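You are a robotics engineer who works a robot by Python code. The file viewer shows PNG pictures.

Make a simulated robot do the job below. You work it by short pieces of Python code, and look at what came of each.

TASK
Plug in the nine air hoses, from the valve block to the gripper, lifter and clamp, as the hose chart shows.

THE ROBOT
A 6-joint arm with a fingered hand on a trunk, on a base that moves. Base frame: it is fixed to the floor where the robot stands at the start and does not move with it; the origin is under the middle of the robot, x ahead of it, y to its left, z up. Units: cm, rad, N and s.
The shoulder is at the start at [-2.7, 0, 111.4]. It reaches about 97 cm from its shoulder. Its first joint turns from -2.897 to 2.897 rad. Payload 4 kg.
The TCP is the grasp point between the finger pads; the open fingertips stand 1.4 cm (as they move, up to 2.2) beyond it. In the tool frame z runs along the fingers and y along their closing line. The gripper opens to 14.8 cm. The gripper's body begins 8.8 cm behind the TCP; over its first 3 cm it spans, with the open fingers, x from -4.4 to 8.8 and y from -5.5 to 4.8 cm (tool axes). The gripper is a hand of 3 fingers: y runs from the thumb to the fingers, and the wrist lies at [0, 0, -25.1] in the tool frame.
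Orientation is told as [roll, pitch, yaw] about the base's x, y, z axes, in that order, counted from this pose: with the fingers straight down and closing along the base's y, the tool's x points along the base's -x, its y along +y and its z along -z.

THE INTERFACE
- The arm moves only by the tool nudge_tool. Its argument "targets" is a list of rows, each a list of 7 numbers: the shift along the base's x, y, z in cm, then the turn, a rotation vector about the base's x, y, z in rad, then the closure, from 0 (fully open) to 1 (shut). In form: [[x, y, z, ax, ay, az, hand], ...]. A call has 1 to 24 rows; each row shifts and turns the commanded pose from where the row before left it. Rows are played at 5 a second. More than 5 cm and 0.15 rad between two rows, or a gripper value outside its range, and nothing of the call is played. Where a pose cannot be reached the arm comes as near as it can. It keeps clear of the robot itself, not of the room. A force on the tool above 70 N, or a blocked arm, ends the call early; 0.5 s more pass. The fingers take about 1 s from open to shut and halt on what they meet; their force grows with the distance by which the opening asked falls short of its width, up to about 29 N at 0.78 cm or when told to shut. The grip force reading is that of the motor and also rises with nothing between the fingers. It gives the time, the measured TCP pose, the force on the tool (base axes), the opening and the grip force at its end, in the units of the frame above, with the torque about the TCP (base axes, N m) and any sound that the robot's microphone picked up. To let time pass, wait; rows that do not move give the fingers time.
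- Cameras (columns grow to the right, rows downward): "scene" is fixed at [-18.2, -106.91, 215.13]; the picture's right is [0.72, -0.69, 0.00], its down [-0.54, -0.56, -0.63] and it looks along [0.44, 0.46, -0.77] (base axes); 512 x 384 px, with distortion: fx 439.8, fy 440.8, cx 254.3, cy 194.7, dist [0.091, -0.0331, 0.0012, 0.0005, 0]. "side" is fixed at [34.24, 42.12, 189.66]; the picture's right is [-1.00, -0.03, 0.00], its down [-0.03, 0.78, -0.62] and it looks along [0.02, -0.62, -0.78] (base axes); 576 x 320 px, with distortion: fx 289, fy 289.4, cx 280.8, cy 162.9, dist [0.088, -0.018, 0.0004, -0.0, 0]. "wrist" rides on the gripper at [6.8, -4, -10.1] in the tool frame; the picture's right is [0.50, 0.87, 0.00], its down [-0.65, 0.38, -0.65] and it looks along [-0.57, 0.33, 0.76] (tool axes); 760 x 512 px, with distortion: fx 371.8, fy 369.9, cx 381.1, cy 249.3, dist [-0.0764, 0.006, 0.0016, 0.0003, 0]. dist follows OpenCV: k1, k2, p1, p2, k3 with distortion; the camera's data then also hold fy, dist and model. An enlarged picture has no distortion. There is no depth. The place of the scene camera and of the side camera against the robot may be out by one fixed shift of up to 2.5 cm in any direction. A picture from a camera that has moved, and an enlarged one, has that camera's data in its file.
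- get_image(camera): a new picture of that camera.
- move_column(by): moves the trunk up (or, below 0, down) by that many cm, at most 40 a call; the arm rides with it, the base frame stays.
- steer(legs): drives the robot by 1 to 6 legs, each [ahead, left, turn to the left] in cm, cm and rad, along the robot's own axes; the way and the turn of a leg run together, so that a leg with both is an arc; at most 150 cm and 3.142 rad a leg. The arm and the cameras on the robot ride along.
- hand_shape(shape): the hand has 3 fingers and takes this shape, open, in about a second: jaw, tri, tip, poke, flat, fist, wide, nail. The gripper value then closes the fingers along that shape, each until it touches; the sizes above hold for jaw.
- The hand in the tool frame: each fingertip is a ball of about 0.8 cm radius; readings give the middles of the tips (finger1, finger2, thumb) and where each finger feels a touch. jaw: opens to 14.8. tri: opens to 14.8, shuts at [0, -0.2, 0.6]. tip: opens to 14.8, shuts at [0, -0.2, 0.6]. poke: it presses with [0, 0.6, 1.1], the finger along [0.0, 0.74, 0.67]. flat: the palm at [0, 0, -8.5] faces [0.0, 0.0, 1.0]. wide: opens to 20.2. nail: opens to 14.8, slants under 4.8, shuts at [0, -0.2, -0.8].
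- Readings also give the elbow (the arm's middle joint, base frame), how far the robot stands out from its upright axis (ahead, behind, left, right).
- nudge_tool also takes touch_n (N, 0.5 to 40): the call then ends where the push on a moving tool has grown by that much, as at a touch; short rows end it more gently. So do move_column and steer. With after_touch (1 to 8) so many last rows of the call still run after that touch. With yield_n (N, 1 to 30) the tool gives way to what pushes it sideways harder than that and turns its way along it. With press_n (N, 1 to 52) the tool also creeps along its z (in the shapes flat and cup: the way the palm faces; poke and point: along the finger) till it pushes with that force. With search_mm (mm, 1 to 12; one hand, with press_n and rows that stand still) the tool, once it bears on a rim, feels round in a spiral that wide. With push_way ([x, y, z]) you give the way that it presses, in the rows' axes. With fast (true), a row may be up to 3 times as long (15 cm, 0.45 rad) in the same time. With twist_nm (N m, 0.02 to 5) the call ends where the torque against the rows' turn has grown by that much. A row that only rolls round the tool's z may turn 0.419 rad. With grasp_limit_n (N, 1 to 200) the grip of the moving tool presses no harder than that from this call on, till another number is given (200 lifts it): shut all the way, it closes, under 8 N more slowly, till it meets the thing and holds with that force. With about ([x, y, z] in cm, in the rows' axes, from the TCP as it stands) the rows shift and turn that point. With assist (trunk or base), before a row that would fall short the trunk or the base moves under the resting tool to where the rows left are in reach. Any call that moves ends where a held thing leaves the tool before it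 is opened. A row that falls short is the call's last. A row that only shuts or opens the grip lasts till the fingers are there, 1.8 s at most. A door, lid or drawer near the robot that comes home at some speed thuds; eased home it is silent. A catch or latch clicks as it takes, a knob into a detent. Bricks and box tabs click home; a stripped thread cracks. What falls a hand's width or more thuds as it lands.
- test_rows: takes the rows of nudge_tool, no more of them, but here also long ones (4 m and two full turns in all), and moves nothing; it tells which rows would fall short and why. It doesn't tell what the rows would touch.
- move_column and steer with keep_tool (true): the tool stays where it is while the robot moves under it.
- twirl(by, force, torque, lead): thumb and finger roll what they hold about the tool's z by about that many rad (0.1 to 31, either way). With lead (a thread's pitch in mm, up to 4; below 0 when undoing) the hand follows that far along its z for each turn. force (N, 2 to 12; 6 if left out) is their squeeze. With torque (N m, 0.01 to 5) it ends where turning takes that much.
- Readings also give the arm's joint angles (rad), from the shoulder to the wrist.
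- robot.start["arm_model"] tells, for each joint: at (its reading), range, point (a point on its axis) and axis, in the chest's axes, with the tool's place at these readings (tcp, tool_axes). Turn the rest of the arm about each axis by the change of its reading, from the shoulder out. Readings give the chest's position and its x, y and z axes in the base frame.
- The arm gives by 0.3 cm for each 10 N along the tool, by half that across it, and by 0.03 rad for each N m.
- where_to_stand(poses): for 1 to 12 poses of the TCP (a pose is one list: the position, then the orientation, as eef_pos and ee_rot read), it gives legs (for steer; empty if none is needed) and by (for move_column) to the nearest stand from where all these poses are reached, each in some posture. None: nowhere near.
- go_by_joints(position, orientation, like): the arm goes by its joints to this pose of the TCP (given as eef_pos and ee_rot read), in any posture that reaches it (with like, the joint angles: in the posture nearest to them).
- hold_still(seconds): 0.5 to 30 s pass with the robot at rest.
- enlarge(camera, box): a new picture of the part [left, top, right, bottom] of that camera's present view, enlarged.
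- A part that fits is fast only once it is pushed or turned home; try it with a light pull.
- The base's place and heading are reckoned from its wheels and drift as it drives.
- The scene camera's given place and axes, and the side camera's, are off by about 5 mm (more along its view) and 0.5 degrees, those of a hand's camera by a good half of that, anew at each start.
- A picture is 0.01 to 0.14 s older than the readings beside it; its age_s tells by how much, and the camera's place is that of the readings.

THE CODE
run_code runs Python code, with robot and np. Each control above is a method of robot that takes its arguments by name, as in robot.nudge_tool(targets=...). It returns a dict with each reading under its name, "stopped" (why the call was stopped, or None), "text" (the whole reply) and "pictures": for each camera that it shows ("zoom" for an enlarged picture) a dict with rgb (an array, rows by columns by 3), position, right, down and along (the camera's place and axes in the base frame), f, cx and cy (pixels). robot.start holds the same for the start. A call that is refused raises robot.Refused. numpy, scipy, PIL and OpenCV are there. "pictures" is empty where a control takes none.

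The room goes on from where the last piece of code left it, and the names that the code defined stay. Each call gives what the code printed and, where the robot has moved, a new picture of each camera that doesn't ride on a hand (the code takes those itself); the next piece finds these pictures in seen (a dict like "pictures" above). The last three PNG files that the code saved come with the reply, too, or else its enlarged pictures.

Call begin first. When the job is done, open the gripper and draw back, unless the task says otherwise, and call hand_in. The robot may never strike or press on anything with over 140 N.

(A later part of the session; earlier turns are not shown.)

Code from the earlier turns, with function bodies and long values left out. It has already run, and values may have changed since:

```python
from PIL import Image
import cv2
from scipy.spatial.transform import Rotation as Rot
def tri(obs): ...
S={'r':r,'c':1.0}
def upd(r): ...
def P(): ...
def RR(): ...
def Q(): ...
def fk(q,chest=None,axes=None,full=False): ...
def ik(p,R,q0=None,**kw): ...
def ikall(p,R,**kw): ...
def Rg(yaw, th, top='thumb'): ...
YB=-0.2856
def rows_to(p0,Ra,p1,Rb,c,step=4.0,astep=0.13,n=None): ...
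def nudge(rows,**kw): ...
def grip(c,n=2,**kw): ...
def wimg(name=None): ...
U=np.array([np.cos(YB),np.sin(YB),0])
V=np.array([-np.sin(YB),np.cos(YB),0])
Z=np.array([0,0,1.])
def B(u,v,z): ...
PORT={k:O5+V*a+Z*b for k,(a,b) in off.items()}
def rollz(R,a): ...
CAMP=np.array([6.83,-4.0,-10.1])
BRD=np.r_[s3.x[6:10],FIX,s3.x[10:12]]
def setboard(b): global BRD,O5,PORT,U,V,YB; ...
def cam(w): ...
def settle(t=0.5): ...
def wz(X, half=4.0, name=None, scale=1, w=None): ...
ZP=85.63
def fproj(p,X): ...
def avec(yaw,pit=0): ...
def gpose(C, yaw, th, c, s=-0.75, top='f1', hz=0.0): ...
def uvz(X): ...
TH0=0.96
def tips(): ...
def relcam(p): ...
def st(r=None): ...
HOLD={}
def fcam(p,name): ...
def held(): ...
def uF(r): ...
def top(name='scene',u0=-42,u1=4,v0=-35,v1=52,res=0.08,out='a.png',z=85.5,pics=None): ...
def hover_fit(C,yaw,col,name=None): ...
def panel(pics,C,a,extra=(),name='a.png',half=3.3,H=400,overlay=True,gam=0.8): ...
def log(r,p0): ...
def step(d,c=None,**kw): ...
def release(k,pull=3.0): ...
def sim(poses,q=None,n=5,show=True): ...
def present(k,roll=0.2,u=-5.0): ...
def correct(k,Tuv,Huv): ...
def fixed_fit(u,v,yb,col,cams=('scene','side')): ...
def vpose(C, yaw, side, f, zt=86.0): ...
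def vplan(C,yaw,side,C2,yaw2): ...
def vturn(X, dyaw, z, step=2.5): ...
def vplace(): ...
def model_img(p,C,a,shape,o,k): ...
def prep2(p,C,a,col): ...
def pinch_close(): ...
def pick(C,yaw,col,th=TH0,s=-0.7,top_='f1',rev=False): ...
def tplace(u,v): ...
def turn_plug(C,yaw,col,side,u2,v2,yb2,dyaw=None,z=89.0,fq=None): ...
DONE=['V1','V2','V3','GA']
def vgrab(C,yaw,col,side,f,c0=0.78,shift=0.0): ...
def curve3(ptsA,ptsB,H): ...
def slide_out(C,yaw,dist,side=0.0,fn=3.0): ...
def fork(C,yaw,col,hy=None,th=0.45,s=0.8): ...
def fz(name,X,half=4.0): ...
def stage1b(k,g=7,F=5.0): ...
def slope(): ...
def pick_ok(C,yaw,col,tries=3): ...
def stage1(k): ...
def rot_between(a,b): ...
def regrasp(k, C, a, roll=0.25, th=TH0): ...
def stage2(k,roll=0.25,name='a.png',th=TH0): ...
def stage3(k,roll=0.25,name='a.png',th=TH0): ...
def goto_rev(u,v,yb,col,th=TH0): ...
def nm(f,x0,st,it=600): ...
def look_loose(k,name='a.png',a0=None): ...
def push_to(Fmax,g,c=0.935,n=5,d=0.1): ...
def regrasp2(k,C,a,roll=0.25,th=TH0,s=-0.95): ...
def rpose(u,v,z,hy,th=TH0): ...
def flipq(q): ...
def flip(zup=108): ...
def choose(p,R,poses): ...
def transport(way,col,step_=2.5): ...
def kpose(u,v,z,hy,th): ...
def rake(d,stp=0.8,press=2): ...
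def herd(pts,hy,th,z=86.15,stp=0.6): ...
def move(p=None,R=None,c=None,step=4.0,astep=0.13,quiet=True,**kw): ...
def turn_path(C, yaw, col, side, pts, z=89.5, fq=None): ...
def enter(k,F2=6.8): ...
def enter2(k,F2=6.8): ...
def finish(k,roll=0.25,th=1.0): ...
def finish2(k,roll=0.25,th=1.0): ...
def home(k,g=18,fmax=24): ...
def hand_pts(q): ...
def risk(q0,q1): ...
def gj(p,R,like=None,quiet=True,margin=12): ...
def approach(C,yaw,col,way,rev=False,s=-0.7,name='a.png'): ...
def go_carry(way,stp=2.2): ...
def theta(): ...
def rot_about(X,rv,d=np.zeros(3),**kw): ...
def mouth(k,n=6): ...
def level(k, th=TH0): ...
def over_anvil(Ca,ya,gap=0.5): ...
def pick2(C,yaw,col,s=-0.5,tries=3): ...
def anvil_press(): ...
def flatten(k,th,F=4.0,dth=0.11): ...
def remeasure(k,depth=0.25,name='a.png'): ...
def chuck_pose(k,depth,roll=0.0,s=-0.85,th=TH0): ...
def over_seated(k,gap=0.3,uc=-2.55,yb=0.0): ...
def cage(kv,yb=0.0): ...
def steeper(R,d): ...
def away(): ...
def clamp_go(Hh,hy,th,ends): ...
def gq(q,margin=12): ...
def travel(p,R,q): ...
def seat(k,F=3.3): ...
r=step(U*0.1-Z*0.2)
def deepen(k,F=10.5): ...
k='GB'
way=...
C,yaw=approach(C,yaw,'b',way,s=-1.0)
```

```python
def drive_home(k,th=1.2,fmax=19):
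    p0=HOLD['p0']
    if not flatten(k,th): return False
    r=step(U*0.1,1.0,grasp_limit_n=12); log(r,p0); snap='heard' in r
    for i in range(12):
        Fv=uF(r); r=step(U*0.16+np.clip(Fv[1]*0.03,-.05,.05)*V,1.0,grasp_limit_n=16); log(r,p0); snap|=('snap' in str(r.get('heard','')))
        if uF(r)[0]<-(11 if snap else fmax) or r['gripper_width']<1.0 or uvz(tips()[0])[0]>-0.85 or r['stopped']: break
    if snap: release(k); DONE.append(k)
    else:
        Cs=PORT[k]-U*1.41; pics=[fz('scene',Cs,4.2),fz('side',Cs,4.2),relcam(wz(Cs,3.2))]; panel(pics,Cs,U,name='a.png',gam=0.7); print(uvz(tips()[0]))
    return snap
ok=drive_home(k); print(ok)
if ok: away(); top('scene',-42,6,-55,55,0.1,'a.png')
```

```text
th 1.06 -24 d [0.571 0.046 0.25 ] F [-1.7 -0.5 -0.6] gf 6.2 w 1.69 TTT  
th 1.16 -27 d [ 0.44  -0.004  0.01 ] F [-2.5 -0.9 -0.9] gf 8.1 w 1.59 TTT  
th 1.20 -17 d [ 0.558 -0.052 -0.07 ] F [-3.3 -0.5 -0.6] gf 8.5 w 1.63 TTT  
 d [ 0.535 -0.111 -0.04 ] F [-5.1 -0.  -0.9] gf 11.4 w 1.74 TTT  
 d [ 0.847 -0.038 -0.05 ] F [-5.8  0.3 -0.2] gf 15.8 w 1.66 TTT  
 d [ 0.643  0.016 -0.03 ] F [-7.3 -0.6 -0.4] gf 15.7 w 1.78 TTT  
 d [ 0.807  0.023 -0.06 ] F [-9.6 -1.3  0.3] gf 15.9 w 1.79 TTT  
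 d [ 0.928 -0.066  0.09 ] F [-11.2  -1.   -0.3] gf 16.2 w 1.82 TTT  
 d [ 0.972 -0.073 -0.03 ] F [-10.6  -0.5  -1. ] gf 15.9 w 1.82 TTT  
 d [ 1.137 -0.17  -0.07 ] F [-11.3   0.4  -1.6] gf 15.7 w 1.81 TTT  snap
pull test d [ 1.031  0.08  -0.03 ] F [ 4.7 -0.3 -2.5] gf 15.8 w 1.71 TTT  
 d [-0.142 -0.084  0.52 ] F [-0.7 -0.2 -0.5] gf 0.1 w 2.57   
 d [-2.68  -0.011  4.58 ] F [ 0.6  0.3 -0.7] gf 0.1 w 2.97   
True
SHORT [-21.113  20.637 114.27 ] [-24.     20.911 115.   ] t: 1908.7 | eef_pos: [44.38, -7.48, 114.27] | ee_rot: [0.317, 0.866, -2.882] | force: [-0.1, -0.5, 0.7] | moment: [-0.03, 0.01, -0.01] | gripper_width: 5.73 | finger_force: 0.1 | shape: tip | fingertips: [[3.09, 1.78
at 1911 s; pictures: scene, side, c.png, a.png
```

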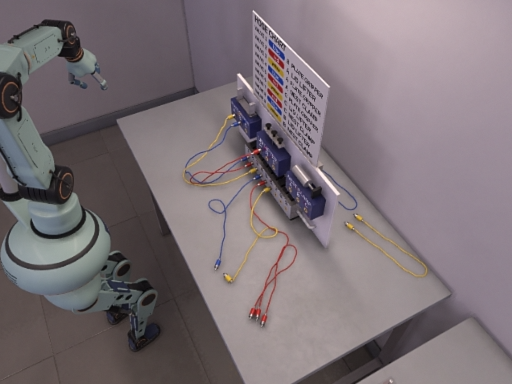

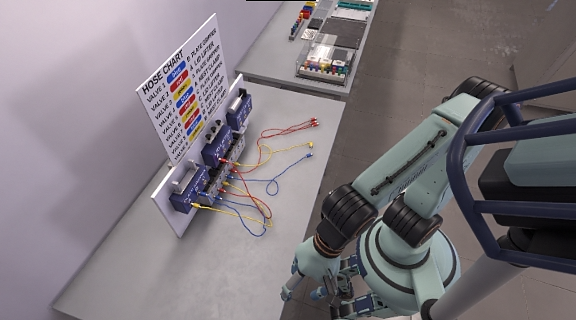

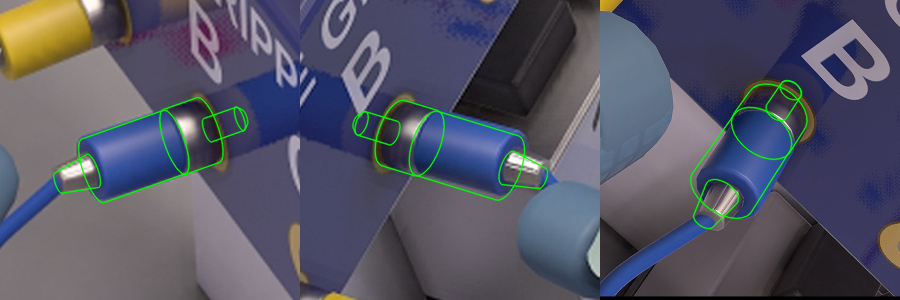

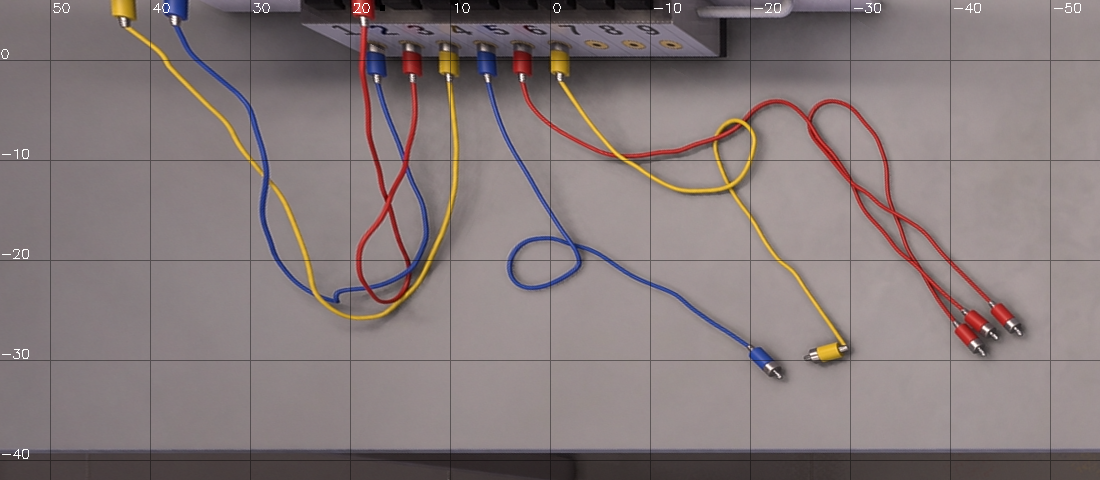

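```python
BRD0=BRD.copy(); WT=np.zeros(3); _fcam0=fcam
def fcam(p,name):
    o=_fcam0(p,name); Rz=Rot.from_rotvec([0,0,WT[2]]).as_matrix()
    o['position']=Rz@o['position']+[WT[0],WT[1],0]
    for k_ in ('right','down','along'): o[k_]=Rz@o[k_]
    return o
def setworld(w):
    global WT
    WT=np.array(w,float); b=BRD0.copy(); b[:3]=Rot.from_rotvec([0,0,WT[2]]).as_matrix()@BRD0[:3]+[WT[0],WT[1],0]; b[3]+=WT[2]; setboard(b)
def where():
    x,y,h_=S['r']['robot x, y, heading']; o=uvz([x,y,0]); print('robot u %.1f v %.1f heading_b %.3f'%(o[0],o[1],h_-YB),S['r']['stands out']); return o[0],o[1],h_-YB
def walk(u,v,turn=0.0):
    x,y,h_=S['r']['robot x, y, heading']; d=B(u,v,0)[:2]-[x,y]; c_,s_=np.cos(h_),np.sin(h_)
    r=upd(robot.steer(legs=[[float(d[0]*c_+d[1]*s_),float(-d[0]*s_+d[1]*c_),float(turn)]])); print(r['stopped'],r.get('heard')); where(); return r
where()
qt=np.array([1.6,-0.25,0,2.0,0,1.25,1.1]); p,R=fk(qt); print(p,uvz(p),risk(Q(),qt))
gj(p,R,like=qt); where()
walk(-67,91)
```

```text
robot u -65.6 v 14.5 heading_b 0.289 [34.7, 28.5, 36.0, 26.0]
[ -2.396 -32.747 121.353] [-58.642 -17.019 121.353] 25.873528064661816
Traceback (most recent call last):
  File "code190", line 17, in <module>
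    gj(p,R,like=qt); where()
    ~~^^^^^^^^^^^^^
  File "code153", line 20, in gj
    r=_gj0(p,R,like,quiet)
  File "code11", line 12, in gj
    r=upd(robot.go_by_joints(position=p.tolist(),orientation=rpyof(R).tolist(),like=list(map(float,like))))
          ~~~~~~~~~~~~~~~~~~^^^^^^^^^^^^^^^^^^^^^^^^^^^^^^^^^^^^^^^^^^^^^^^^^^^^^^^^^^^^^^^^^^^^^^^^^^^^^^
Refused: it found no way there; nothing moved
at 1911 s; pictures: scene, side
```

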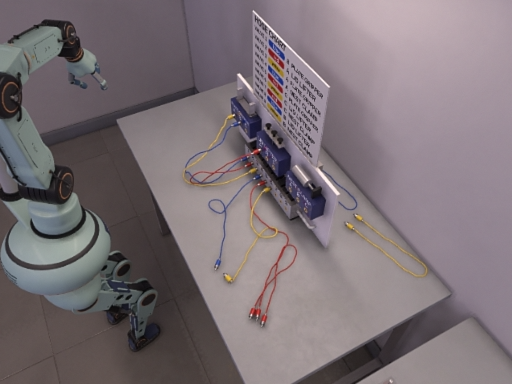

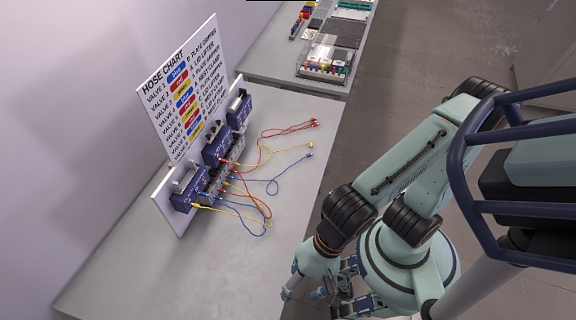

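```python
def gsteps(q,n=None,margin=12):
    q0=Q().copy(); q=np.array(q,float); n=int(np.ceil(max(abs(q[0]-q0[0])/1.2,1))) if n is None else n
    for t in np.linspace(0,1,n+1)[1:]:
        qq=q0+(q-q0)*t; gj(*fk(qq),like=qq,margin=margin)
gsteps(qt); where()
r=walk(-67,91); print(r['text'][:700])
```

```text
Traceback (most recent call last):
  File "code191", line 5, in <module>
    gsteps(qt); where()
    ~~~~~~^^^^
  File "code191", line 4, in gsteps
    qq=q0+(q-q0)*t; gj(*fk(qq),like=qq,margin=margin)
                    ~~^^^^^^^^^^^^^^^^^^^^^^^^^^^^^^^
  File "code153", line 20, in gj
    r=_gj0(p,R,like,quiet)
  File "code11", line 12, in gj
    r=upd(robot.go_by_joints(position=p.tolist(),orientation=rpyof(R).tolist(),like=list(map(float,like))))
          ~~~~~~~~~~~~~~~~~~^^^^^^^^^^^^^^^^^^^^^^^^^^^^^^^^^^^^^^^^^^^^^^^^^^^^^^^^^^^^^^^^^^^^^^^^^^^^^^
Refused: it found no way there; nothing moved
at 1911 s; pictures: scene, side
```

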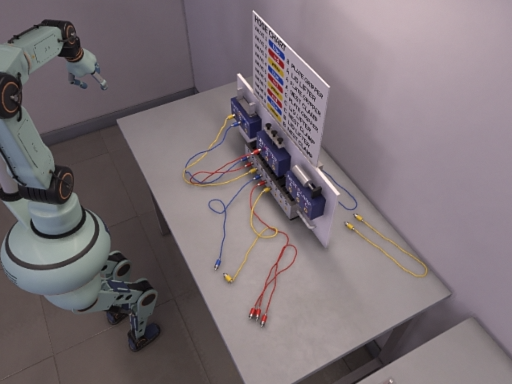

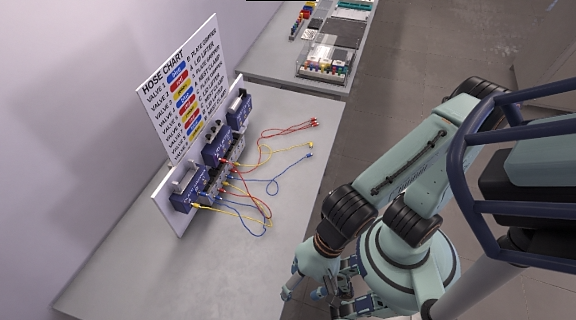

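```python
for qq in ([0.1,0.0,0,1.9,0,1.05,1.1],[0.9,0.1,0,1.7,0,1.25,1.1],[1.65,0.14,0,1.66,0,1.35,1.1]):
    qq=np.array(qq); p,R=fk(qq); print(uvz(p),risk(Q(),qq)); gj(p,R,like=qq)
where()
r=walk(-67,91); print(r['text'][:700])
```

```text
[-26.348  22.206 110.493] 19.52513834829582
[-31.298 -11.073 115.078] 18.075194824207628
[-58.354 -27.913 119.083] 21.190733602037188
robot u -65.6 v 14.5 heading_b 0.289 [26.0, 28.5, 36.0, 50.7]
None None
robot u -66.8 v 89.2 heading_b 0.273 [26.0, 28.5, 35.9, 50.7]
t: 1923.5
eef_pos: [14.61, 28.4, 119.13]
ee_rot: [0.128, -0.063, 1.943]
force: [-0.6, 0.3, -0.1]
moment: [0.01, -0.03, -0.01]
gripper_width: 5.7
finger_force: 0.1
shape: tip
fingertips: [[3.09, 1.78, 0.66], [-3.15, 1.76, 0.62], [0.08, -3.64, 0.57]]
joint angles: [1.648, 0.143, 0.0, 1.656, 0.0, 1.351, 1.1]
elbow: [22.01, 62.47, 147.45]
trunk travel left (down, up): [-26.4, 5.3]
robot x, y, heading: [20.39, 71.33, -0.019]
stands out: [26.0, 28.5, 35.9, 50.7]
chest position: [14.76, 71.6, 111.74]
chest axes: [[0.9896, -0.0169, -0.143], [0.0171, 0.9999, 0.0004], [0.143, -0.0028, 0.9897]]
stops so far: 1, the hardest at 74 N
at 1923 s; pictures: scene, side
```

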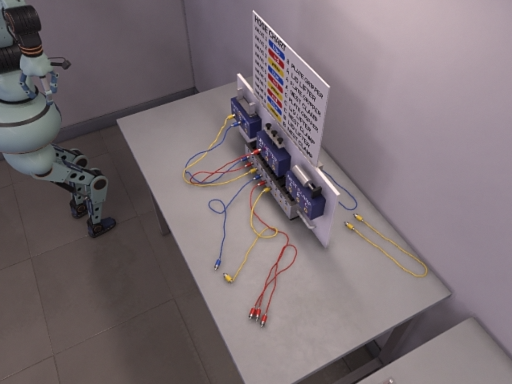

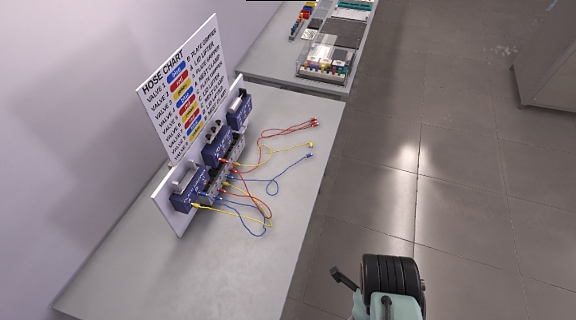

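```python
def tipcheck(cams=('scene','side'),name='a.png'):
    tp=tips(); X=tp.mean(0); pics=[fz(c,X,8) for c in cams]; HOLD['pics']=pics
    ims=[]
    for p in pics:
        im=np.asarray(p['rgb']).astype(np.uint8).copy()
        for t,col in zip(tp,[(255,0,0),(0,255,0),(255,255,0)]):
            uv=fproj(p,t[None])[0]; rr=0.85*p['f']/((t-p['position'])@p['along']); cv2.circle(im,(int(uv[0]),int(uv[1])),int(rr),col,1,cv2.LINE_AA)
        ims.append(cv2.resize(im,(int(im.shape[1]*450/im.shape[0]),450)))
    Image.fromarray(np.hstack(ims)).save(name)
tipcheck(('scene',),'a.png')
r=walk(-25,92); tipcheck(('scene','side'),'b.png')
```

```text
None None
robot u -24.9 v 91.9 heading_b 0.268 [26.0, 28.5, 36.0, 50.7]
at 1926 s; pictures: scene, side, a.png, b.png
```

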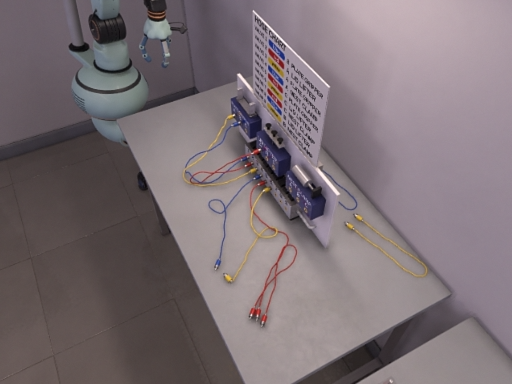

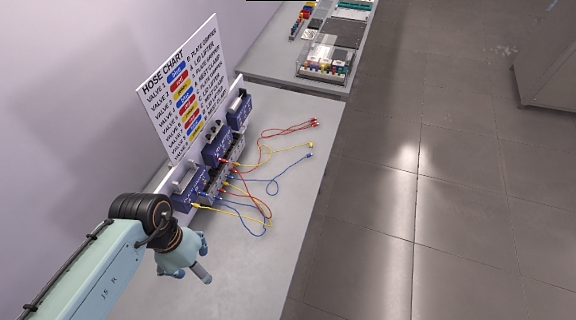

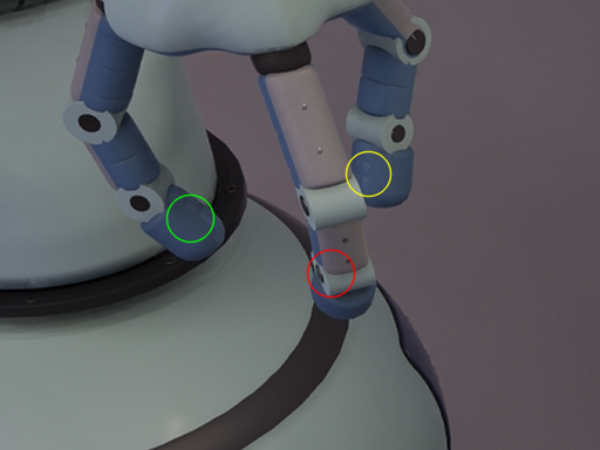

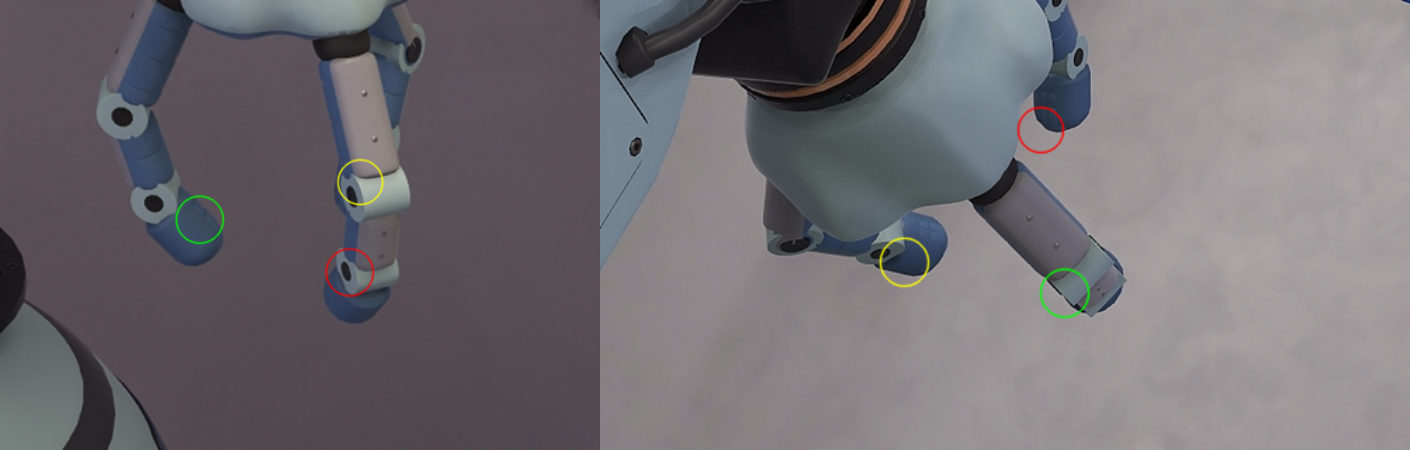

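```python
r=walk(-4,91)
R=Rg(YB-1.45,0.9,'f1'); R=rollz(R,1.047); p=B(14,44,108); sols=ikall(p,R); print(sols,Q())
print(sim([(B(8,46,115),steeper(R,0.5)),(p,R)]))
tipcheck(('scene','side'),'b.png')
```

```text
None None
robot u -4.0 v 90.9 heading_b 0.262 [26.0, 28.5, 36.0, 50.6]
[array([ 1.288,  0.065,  0.   ,  2.355, -2.103,  0.276, -1.688]), array([ 1.289,  0.065,  0.   ,  2.355,  1.037, -0.276,  1.455])] [ 1.648  0.143  0.     1.656 -0.002  1.351  1.1  ]
[ 1.565 -0.001  0.     1.984  0.109  0.764  2.205] 0.000
[ 1.409  0.043  0.     2.284 -0.602  0.033  3.002] 0.164
(array([ 1.409,  0.043,  0.   ,  2.284, -0.602,  0.033,  3.002]), 0.16402419249833683)
at 1929 s; pictures: scene, side, b.png
```

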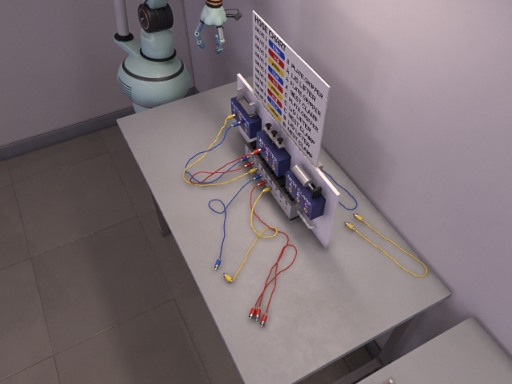

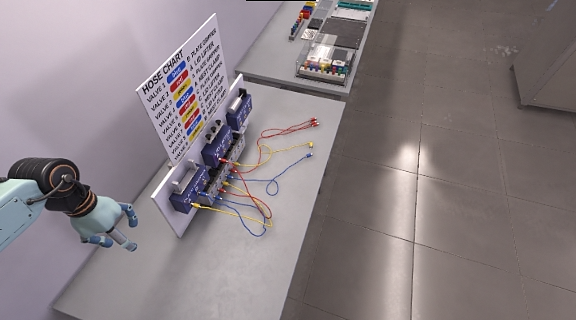

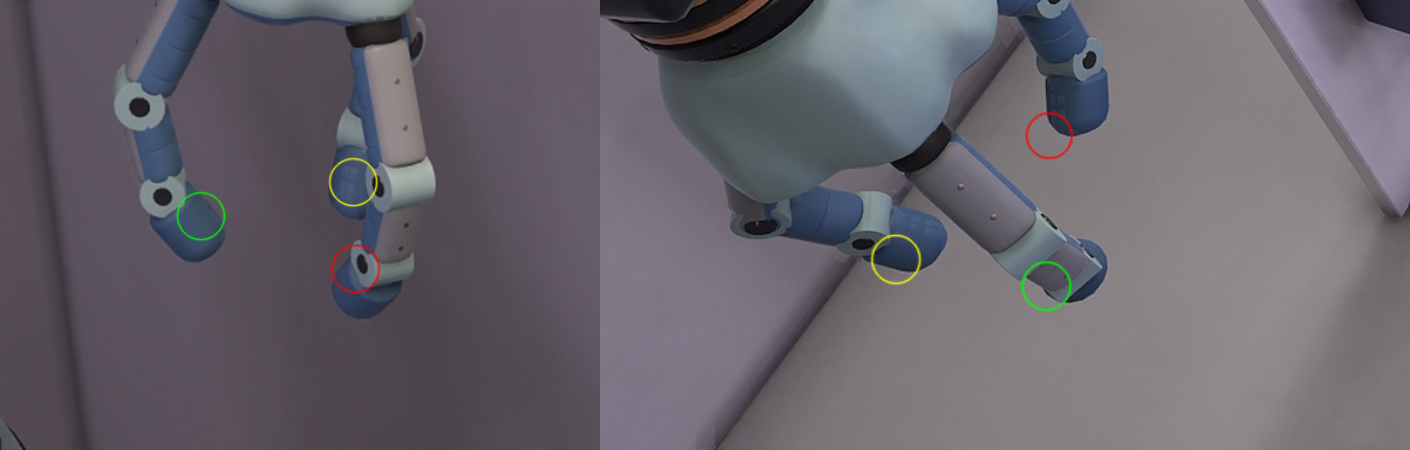

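```python
def tipfix(obs):
    # obs: {finger index: [(u,v) in scene, (u,v) in side]} in the last tipcheck picture
    ds=[]; tp=tips()
    for i,uvs in obs.items():
        o=[]; x0=0
        for p,uv in zip(HOLD['pics'],uvs):
            H_,W_=p['rgb'].shape[:2]; s_=450/H_; o.append((p,((uv[0]-x0)/s_,uv[1]/s_))); x0+=int(W_*s_)
        X,e=tri(o); ds.append(tp[i]-X); print(tp[i]-X,e)
    return np.mean(ds,0)
d=tipfix({0:[(364,288),(1079,107)],1:[(196,234),(1075,268)]}); setworld([WT[0]+d[0],WT[1]+d[1],0]); where()
R=Rg(YB-1.45,1.0,'f1'); p=B(14,40,104)
q,w=sim([(B(8,46,115),steeper(R,0.5)),(B(12,44,108),steeper(R,0.3)),(p,R)]); print(ikall(p,R))
```

```text
[ 0.66   1.169 -0.039] [0.03, 0.03]
[0.779 0.69  0.042] [0.03, 0.03]
robot u -4.4 v 89.8 heading_b 0.262 [26.0, 28.5, 36.0, 50.6]
[ 1.53  -0.076  0.     2.092  0.068  0.629  1.219] 0.000
[ 1.37   0.034  0.     2.27  -0.619  0.187  2.012] 0.000
[ 1.287  0.198  0.     2.198 -1.573  0.264  3.002] 0.224
[array([ 1.28 ,  0.241,  0.   ,  2.366, -2.531,  0.503, -2.282]), array([ 1.28 ,  0.241,  0.   ,  2.365,  0.61 , -0.503,  0.859])]
at 1929 s; pictures: none, as the robot has not moved
```

```python
qa=np.array([1.42,0.1,0,2.2,0,0.4,1.05]); qb=np.array([1.40,0.22,0,2.36,0,-0.42,1.05])
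for q_ in (qa,qb): print(uvz(fk(q_)[0]),risk(Q(),q_))
print(risk(qa,qb))
gj(*fk(qa),like=qa,margin=7); gj(*fk(qb),like=qb,margin=6); print(Q(),theta(),uvz(P())); settle()
w=cam(wimg('a.png')); top('scene',-10,40,-40,70,0.1,'b.png',z=85.3,pics=[w])
```

```text
[ 10.667  46.346 104.391] 6.57927338248799
[ 14.834  39.656 104.604] 1.4570398861122527
5.619281927100012
Traceback (most recent call last):
  File "code196", line 4, in <module>
    gj(*fk(qa),like=qa,margin=7); gj(*fk(qb),like=qb,margin=6); print(Q(),theta(),uvz(P())); settle()
    ~~^^^^^^^^^^^^^^^^^^^^^^^^^^
  File "code153", line 19, in gj
    if w<margin: raise RuntimeError('joint move too near: %.1f'%w)
                 ^^^^^^^^^^^^^^^^^^^^^^^^^^^^^^^^^^^^^^^^^^^^^^^^^
RuntimeError: joint move too near: 6.6
at 1929 s; pictures: none, as the robot has not moved
```

```python
qs=[np.array(x) for x in ([1.45,0.0,0,2.0,0,0.9,1.05],[1.36,0.1,0,2.2,0,0.4,1.05],[1.34,0.22,0,2.36,0,-0.42,1.05])]
qp=Q()
for q_ in qs: print(uvz(fk(q_)[0]),risk(qp,q_)); qp=q_
for q_ in qs: gj(*fk(q_),like=q_,margin=5)
print(Q(),theta(),uvz(P())); settle()
w=cam(wimg('a.png')); top('scene',-10,40,-40,70,0.1,'b.png',z=85.3,pics=[w])
```

```text
[  9.132  49.573 112.723] 6.798083524313547
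[ 13.164  47.533 103.999] 8.170116258686548
[ 17.721  41.101 104.148] 6.60290122764215
[ 1.339  0.22   0.     2.36   0.007 -0.419  1.047] 0.9535368772350332 [ 17.865  41.149 104.   ]
at 1933 s; pictures: scene, side, a.png, b.png
```

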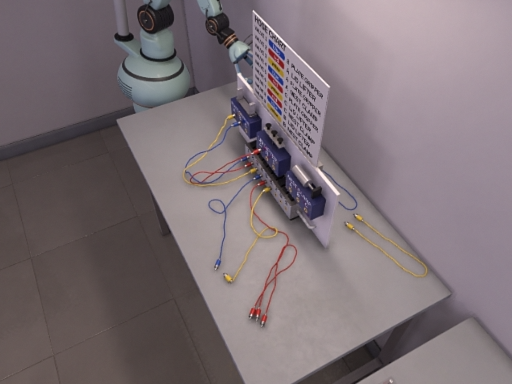

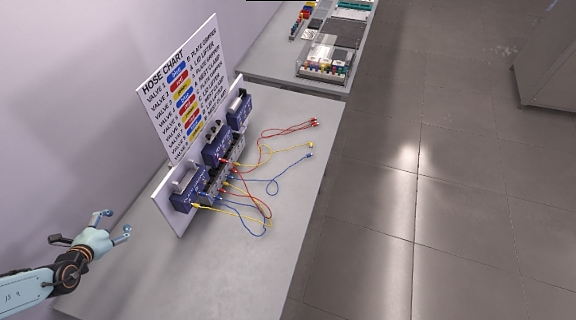

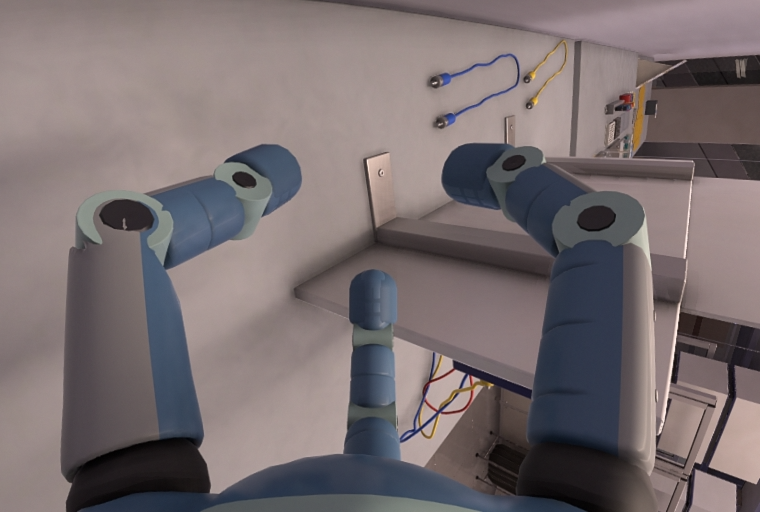

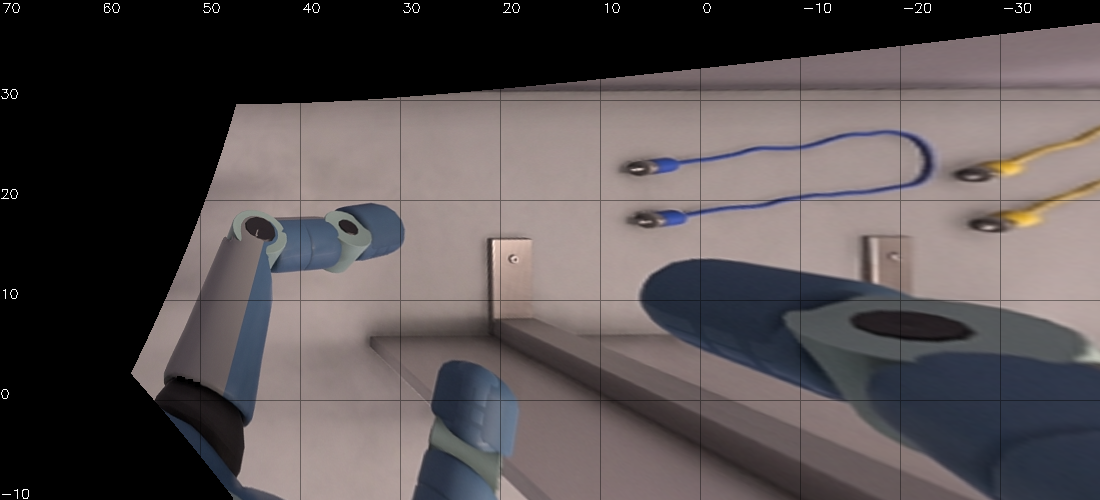

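```python
C=B(18.2,4.7,ZP); yaw=YB+1.68
for hy in (-1.46,-1.6):
    p,R=gpose(C,YB+hy,TH0,0.84); q,e=ik(p,R,[1.3,1.2,0,0.7,1.2,-0.6,0]); print(hy,q,e); pp,RR_,js=fk(q,full=True); print([np.round(uvz(j),1) for j in js[[1,3,4,5,6]]], uvz(p+R@CAMP))
R=Rg(YB-1.58,TH0,'f1'); p,R=gpose(C,YB-1.58,TH0,0.84)
poses=[(B(18.5,35,96),Rg(YB-1.4,TH0,'f1')),(B(18.5,22,93),R),(p+Z*4.5+V*3,R),(p,R)]
q=Q()
for ps in poses:
    q,w=sim([ps],q); pp,RR_,js=fk(q,full=True); el,wr=uvz(js[3]),uvz(js[5]); t=np.clip((33-wr[1])/(el[1]-wr[1]),0,1); print('   wrist',np.round(wr,1),'forearm at v=33',np.round(wr+(el-wr)*t,1))
```

```text
-1.46 [ 1.465  1.277  0.     0.897  1.787 -0.128 -0.476] 6.60946269192785e-13
[array([ -7. ,  89.2, 111.3]), array([  7.2,  55. , 117.9]), array([ 10.8,  44.4, 114.6]), array([ 15.8,  25.8, 101.1]), array([16.5, 20.1, 97.1])] [24.294 12.14  95.759]
-1.6 [ 1.424  1.308  0.     0.815  1.985 -0.291 -0.575] 2.7992676646261228e-11
[array([ -7. ,  89.2, 111.3]), array([  8.5,  55.3, 116.5]), array([ 12.6,  44.8, 113.7]), array([ 18.8,  25.9, 101.1]), array([18.6, 20.2, 97.1])] [25.272 11.217 95.759]
[ 1.257  0.529  0.     2.167  0.493 -0.54   0.97 ] 0.000
   wrist [ 15.   55.2 110.4] forearm at v=33 [ 15.   55.2 110.4]
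[ 1.321  0.803  0.     1.693  0.968 -0.407  0.553] 0.000
   wrist [ 18.7  42.5 107.4] forearm at v=33 [ 18.7  42.5 107.4]
[ 1.422  1.119  0.     1.08   1.717 -0.255 -0.308] 0.000
   wrist [ 18.4  28.9 105.6] forearm at v=33 [ 17.   33.  108.2]
[ 1.43   1.302  0.     0.831  1.963 -0.267 -0.566] 0.000
   wrist [ 18.4  25.9 101.1] forearm at v=33 [ 16.   33.  104.9]
at 1933 s; pictures: none, as the robot has not moved
```

```python
def pick(C,yaw,col,th=TH0,s=-0.7,top_='f1',rev=False,dy=0.0):
    ya=yaw+np.pi*rev+dy
    p,R=gpose(C,ya,th,0.74,top=top_); r=move(p+Z*2.4-avec(ya)*1.5,R,c=0.68,step=2)
    if r['stopped'] or np.linalg.norm(P()-(p+Z*2.4-avec(ya)*1.5))>1.0: print('not there'); return None
    C,yaw,e=hover_fit(C,yaw,col,'a.png'); ya=yaw+np.pi*rev+dy
    if e>0.25 or e==0: print('bad fit'); return None
    p,R=gpose(C,ya,th,0.84,s=s,hz=0.3,top=top_)
    move(p+Z*1.3,R,c=0.76,step=1.5); grip(0.815)
    for t in range(2):
        r=nudge(rows_to(P(),RR(),p-Z*0.6,R,0.815,step=0.25),touch_n=2.5); z0=tips()[:,2]
        print('touch at tips z',z0,r.get('touch'))
        if r.get('touch') or np.sort(z0)[0]<86.2: break
    if np.sort(z0)[0]>86.2 or not r['stopped']: print('odd touch'); return None
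    pinch_close(); print(tips()[:,2])
    HOLD['C']=RR().T@(C-P()); HOLD['a']=RR().T@avec(yaw); HOLD['col']=col; HOLD['z']=P()[2]
    r=move(P()+Z*2.0,step=0.5); settle(); st()
    return C,yaw
grip(0.55,1)
for ps in poses[:3]:
    r=move(*ps,step=1.5,astep=0.06,touch_n=8)
    if r['stopped']: break
C,yaw,e=hover_fit(C,yaw,'b','a.png'); wimg('b.png'); print(Q())
```

```text
plug uvz [18.176  4.529 85.63 ] yaw_b 1.68 err 0.053
[ 1.422  1.122  0.     1.086  1.681 -0.257 -0.274]
at 1950 s; pictures: scene, side, a.png, b.png
```

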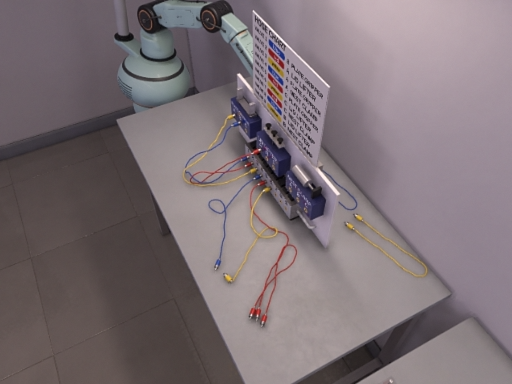

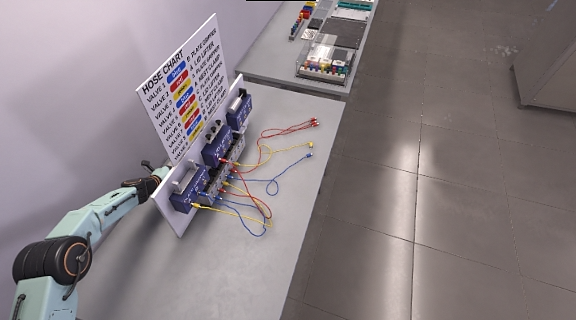

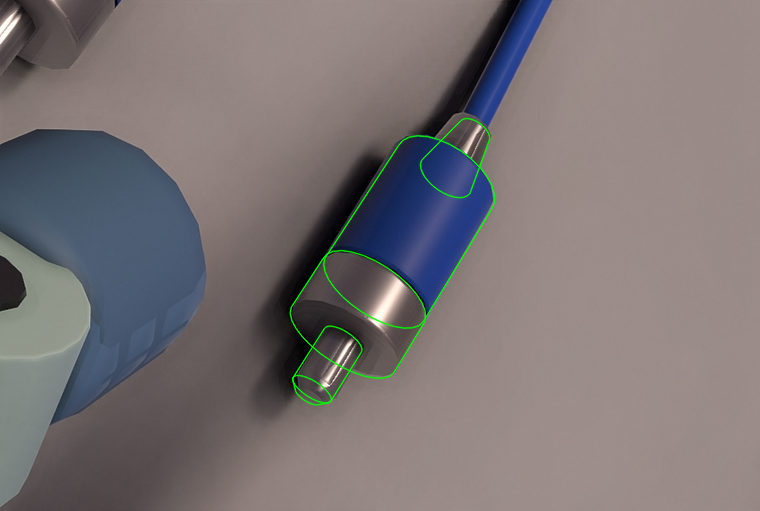

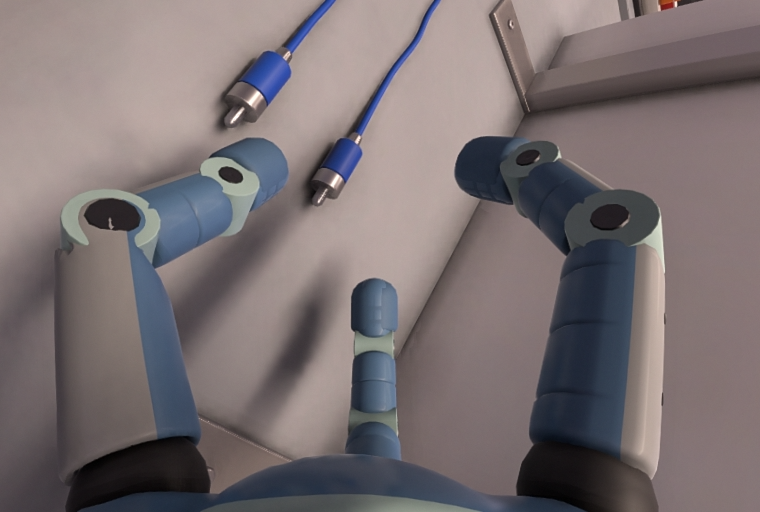

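```python
p,R=gpose(C,yaw+np.pi-0.12,TH0,0.84); HOLD['C']=R.T@(C-p)
way=[(19,20,89,-1.57),(20,36,90,-1.35),(18,48,90,-0.8),(11,54,88,-0.2)]
q,w=sim([(p,R)]+[rpose(*a_) for a_ in way])
if w<0.01:
    res_=pick(C,yaw,'b',rev=True,dy=-0.12); print(slope(),S['r']['finger_force'])
    if res_ is not None and S['r']['finger_force']>2:
        C,yaw=transport(way,'b',2.0)
        w_=cam(wimg('b.png')); top('side',-10,35,-10,70,0.1,'a.png')
```

```text
[ 1.432  1.307  0.     0.819  1.984 -0.265 -0.592] 0.000
[ 1.32   0.884  0.     1.628  0.92  -0.412  0.596] 0.000
[ 1.213  0.638  0.     2.188  0.401 -0.664  1.074] 0.000
[ 1.429  0.581  0.     2.545 -0.451 -1.021  1.2  ] 0.000
[ 1.883  0.729  0.     2.437 -1.447 -1.092  1.092] 0.000
plug uvz [18.164  4.392 85.63 ] yaw_b 1.69 err 0.034
touch at tips z [88.582 86.051 85.912] [None, None, [-0.53, -2.31, 1.45]]
pos=[78.07, -32.61, 86.76] F=[0.98, -0.87, 5.15] w=1.81 gf=4.5 tips=[[0.81, 0.55, 0.29], [-1.29, 0.89, 0.51], [0.06, -1.5, 0.4]] touch=[None, [-1.01, 0.35, 0.57], [-0.41, -1.25, 1.02]]
[87.393 85.909 85.966]
pos=[78.14, -32.7, 88.5] F=[0.25, -0.22, -0.4] w=1.86 gf=3.3 tips=[[1.01, 0.58, 0.4], [-1.41, 0.63, 0.49], [-0.01, -1.69, 0.56]] touch=[None, [-1.13, 0.12, 0.46], [-0.44, -1.2, 0.75]]
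9 3.3
pos=[84.61, 16.22, 89.31] F=[-1.1, -1.1, -0.3] w=1.69 gf=2.8 tips=[[0.95, 0.63, 0.41], [-1.29, 0.78, 0.47], [0.01, -1.6, 0.54]] touch=[None, [-0.94, 0.32, 0.55], [-0.43, -0.95, 0.82]]
pos=[84.65, 16.64, 86.91] F=[0.7, 0.1, 1.1] w=1.57 gf=2.5 tips=[[0.95, 0.63, 0.41], [-1.3, 0.8, 0.59], [0.01, -1.6, 0.54]] touch=[None, [-0.95, 0.31, 0.55], [-0.34, -0.97, 0.72]] STOP stopped in row 7: the force on the tool changed by as much as was aske
plug uvz [12.49  56.081 85.63 ] yaw_b 2.84 err 0.051
at 1979 s; pictures: scene, side, c.png, b.png, a.png
```

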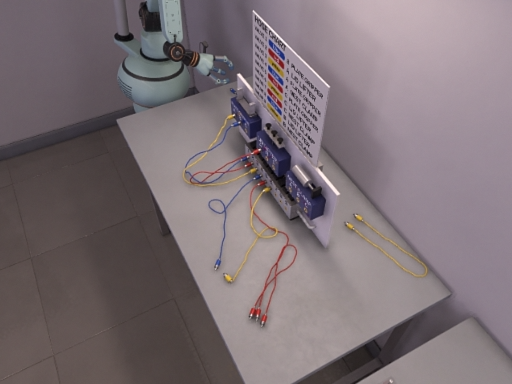

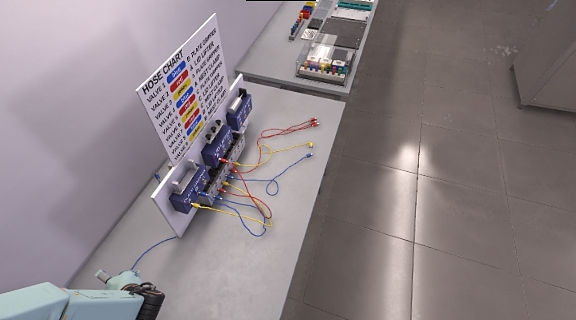

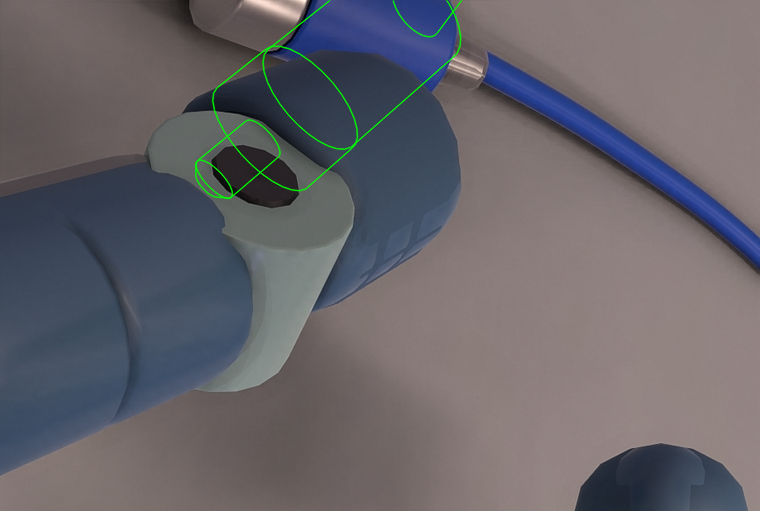

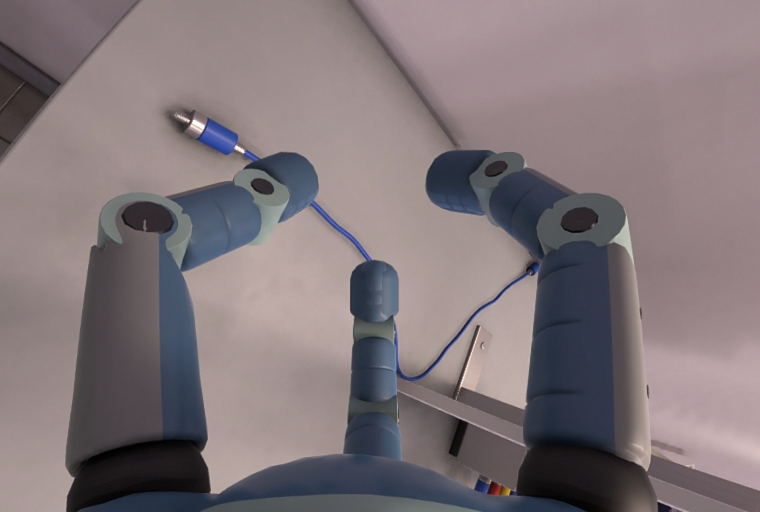

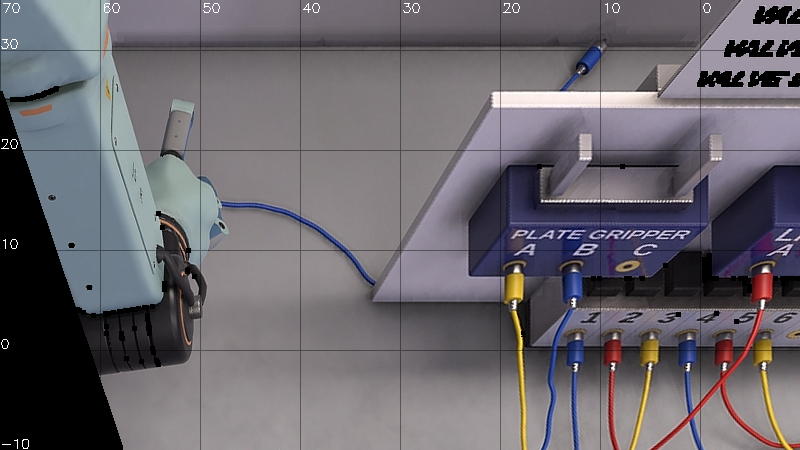

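```python
move(B(8,50,104),Rg(YB-0.5,0.45,'f1'),step=2,astep=0.08); print(Q())
top('side',0,30,35,68,0.05,'a.png')
C,yaw=fixed_fit(14,58,1.6,'b',cams=('side',))
for f_ in ('f1','thumb','f2'):
    for side in (1,-1):
        p,R=vpose(C,yaw,side,f_); q,w=sim([(p+Z*12,R)],show=False,n=12); print(f_,side,q,round(w,3),np.round(uvz(p+R@CAMP),1))
```

```text
[ 1.731  0.117  0.     2.26  -2.274 -0.693  2.58 ]
fixed fit [14.254 57.859 85.63 ] yaw_b 1.75 err 0.04
f1 1 [1.273 0.183 0.    2.186 0.204 0.741 2.846] 0.292 [12.1 50.5 96.7]
f1 -1 [ 1.324  0.177  0.     2.211 -2.862 -0.727  2.737] 0.047 [16.5 65.3 96.7]
thumb 1 [ 1.304  0.181  0.     2.2   -2.862 -0.729  1.711] 0.048 [ 9.5 63.9 96.7]
thumb -1 [ 1.095  0.135  0.     2.297  2.862 -0.583 -0.778] 0.393 [19.  51.8 96.7]
f2 1 [ 1.451  0.144  0.     2.425 -2.261 -0.496  3.002] 0.359 [22.4 59.4 96.7]
f2 -1 [ 1.324  0.177  0.     2.211 -2.862 -0.727  0.643] 0.047 [ 6.1 56.3 96.7]
at 1981 s; pictures: scene, side, a.png
```

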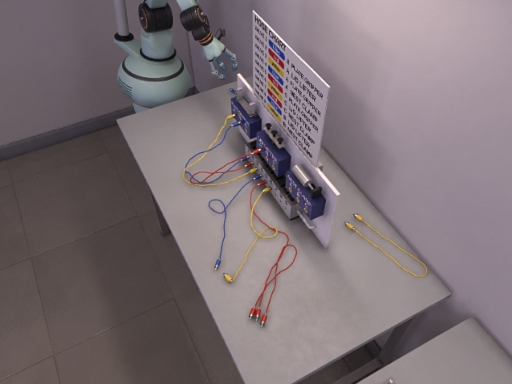

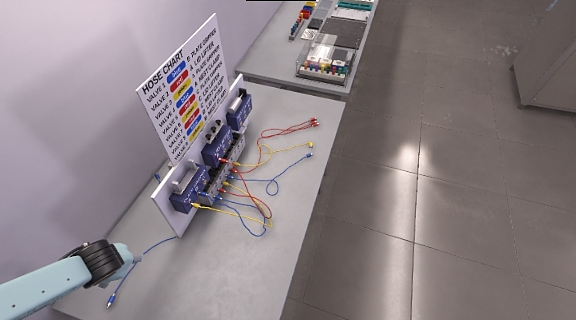

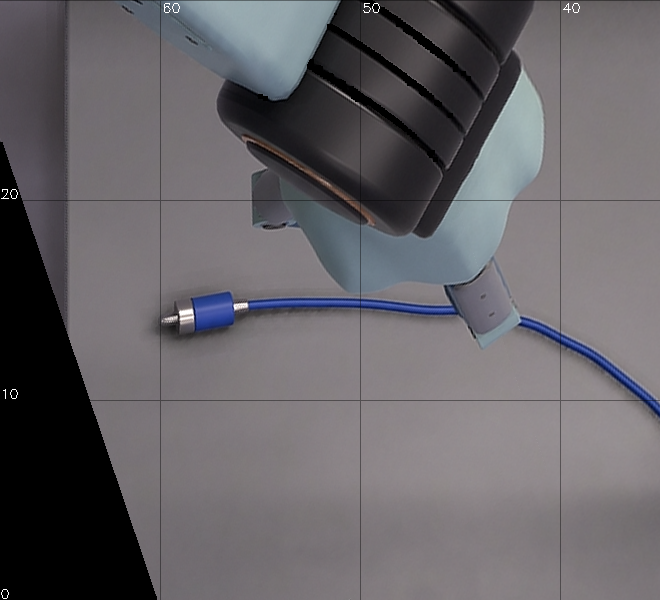

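```python
move(B(-14,54,114),Rg(YB-1.2,0.45,'f1'),step=3,astep=0.1); print(Q())
p,R=vpose(C,yaw,-1,'f1'); ps=B(-14,54,114); qs,e=ik(ps,R,[1.9,0,0,2.0,0,1.0,-0.8]); print(qs,e,risk(Q(),qs)); gj(ps,R,like=qs)
r=upd(robot.hand_shape(shape='nail')); S['c']=0; grip(0.7,2,grasp_limit_n=6)
move(p+Z*14,R,step=3); move(p+Z*3,R,step=2); C,yaw,e=hover_fit(C,yaw,'b','a.png'); print(Q(),S['r']['fingertips'])
def ngrab(C,yaw,col,side,f,c0=0.72):
    p,R=vpose(C,yaw,side,f); p[2]=85.0; move(p+Z*1.8,R,c=c0)
    for t in range(2):
        r=nudge(rows_to(P(),RR(),p-Z*0.8,R,c0,step=0.3),touch_n=2.5); print('touch',tips()[:,2],r.get('touch'))
        if r.get('touch') or not r['stopped']: break
    if not r['stopped'] or tips()[:,2].min()>86.4: print('odd touch'); return False
    r=nudge([[0,0,0,0,0,0,c0]]*3,press_n=3,push_way=[0,0,-1])
    r=nudge([[0,0,0,0,0,0,1.0]]*4,press_n=3,push_way=[0,0,-1],grasp_limit_n=5); st(); print(tips()[:,2])
    HOLD['C']=RR().T@(C-P()); HOLD['a']=RR().T@avec(yaw); HOLD['col']=col; HOLD['z']=P()[2]
    r=move(P()+Z*2.4,step=0.8); settle(); st()
    return S['r']['gripper_width']>0.5
ok=ngrab(C,yaw,'b',-1,'f1'); print(ok)
X=held()[0]; pics=[fz('scene',X,5),fz('side',X,5),relcam(wz(X,3.5))]; panel(pics,X,U,name='b.png',half=3.5,overlay=False)
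settle(5); st()
```

```text
[ 2.342 -0.145  0.     2.276 -2.562 -0.897  2.99 ]
[ 2.12   0.035  0.     2.001  0.132  1.184 -1.048] 1.0335908411838336e-08 15.502309301288214
plug uvz [14.048 57.761 85.63 ] yaw_b 1.75 err 0.018
[ 1.258  0.384  0.     2.253  0.298  0.48  -0.391] [[2.63, 1.45, -0.81], [-2.54, 1.49, -0.93], [-0.03, -3.0, -0.91]]
touch [85.817 85.793 85.76 ] [[2.21, 0.97, -0.02], [-2.27, 0.84, -0.07], [0.01, -2.88, 0.02]]
pos=[89.11, 18.93, 84.99] F=[0.09, -0.43, 2.51] w=2.23 gf=5.0 tips=[[1.61, 1.01, -0.76], [-1.61, 0.91, -0.8], [0.02, -2.01, -0.79]] touch=[[1.18, 0.64, -0.29], [-1.13, 0.75, -0.39], [0.41, -1.59, -0.62]]
[85.762 85.792 85.766]
pos=[89.24, 18.87, 87.15] F=[-0.02, 0.32, -0.08] w=2.08 gf=3.5 tips=[[1.58, 0.78, -0.9], [-1.48, 0.76, -0.97], [0.1, -1.82, -0.85]] touch=[[1.11, 0.51, -0.82], [-0.85, 0.76, -0.89], [0.51, -1.5, -1.09]]
True
pos=[89.24, 18.87, 87.15] F=[-0.06, 0.04, -0.17] w=2.08 gf=2.7 tips=[[1.58, 0.78, -0.9], [-1.48, 0.76, -0.97], [0.1, -1.82, -0.85]] touch=[[1.14, 0.49, -0.83], [-0.81, 0.75, -1.02], [0.51, -1.49, -0.99]]
at 2011 s; pictures: scene, side, a.png, b.png
```

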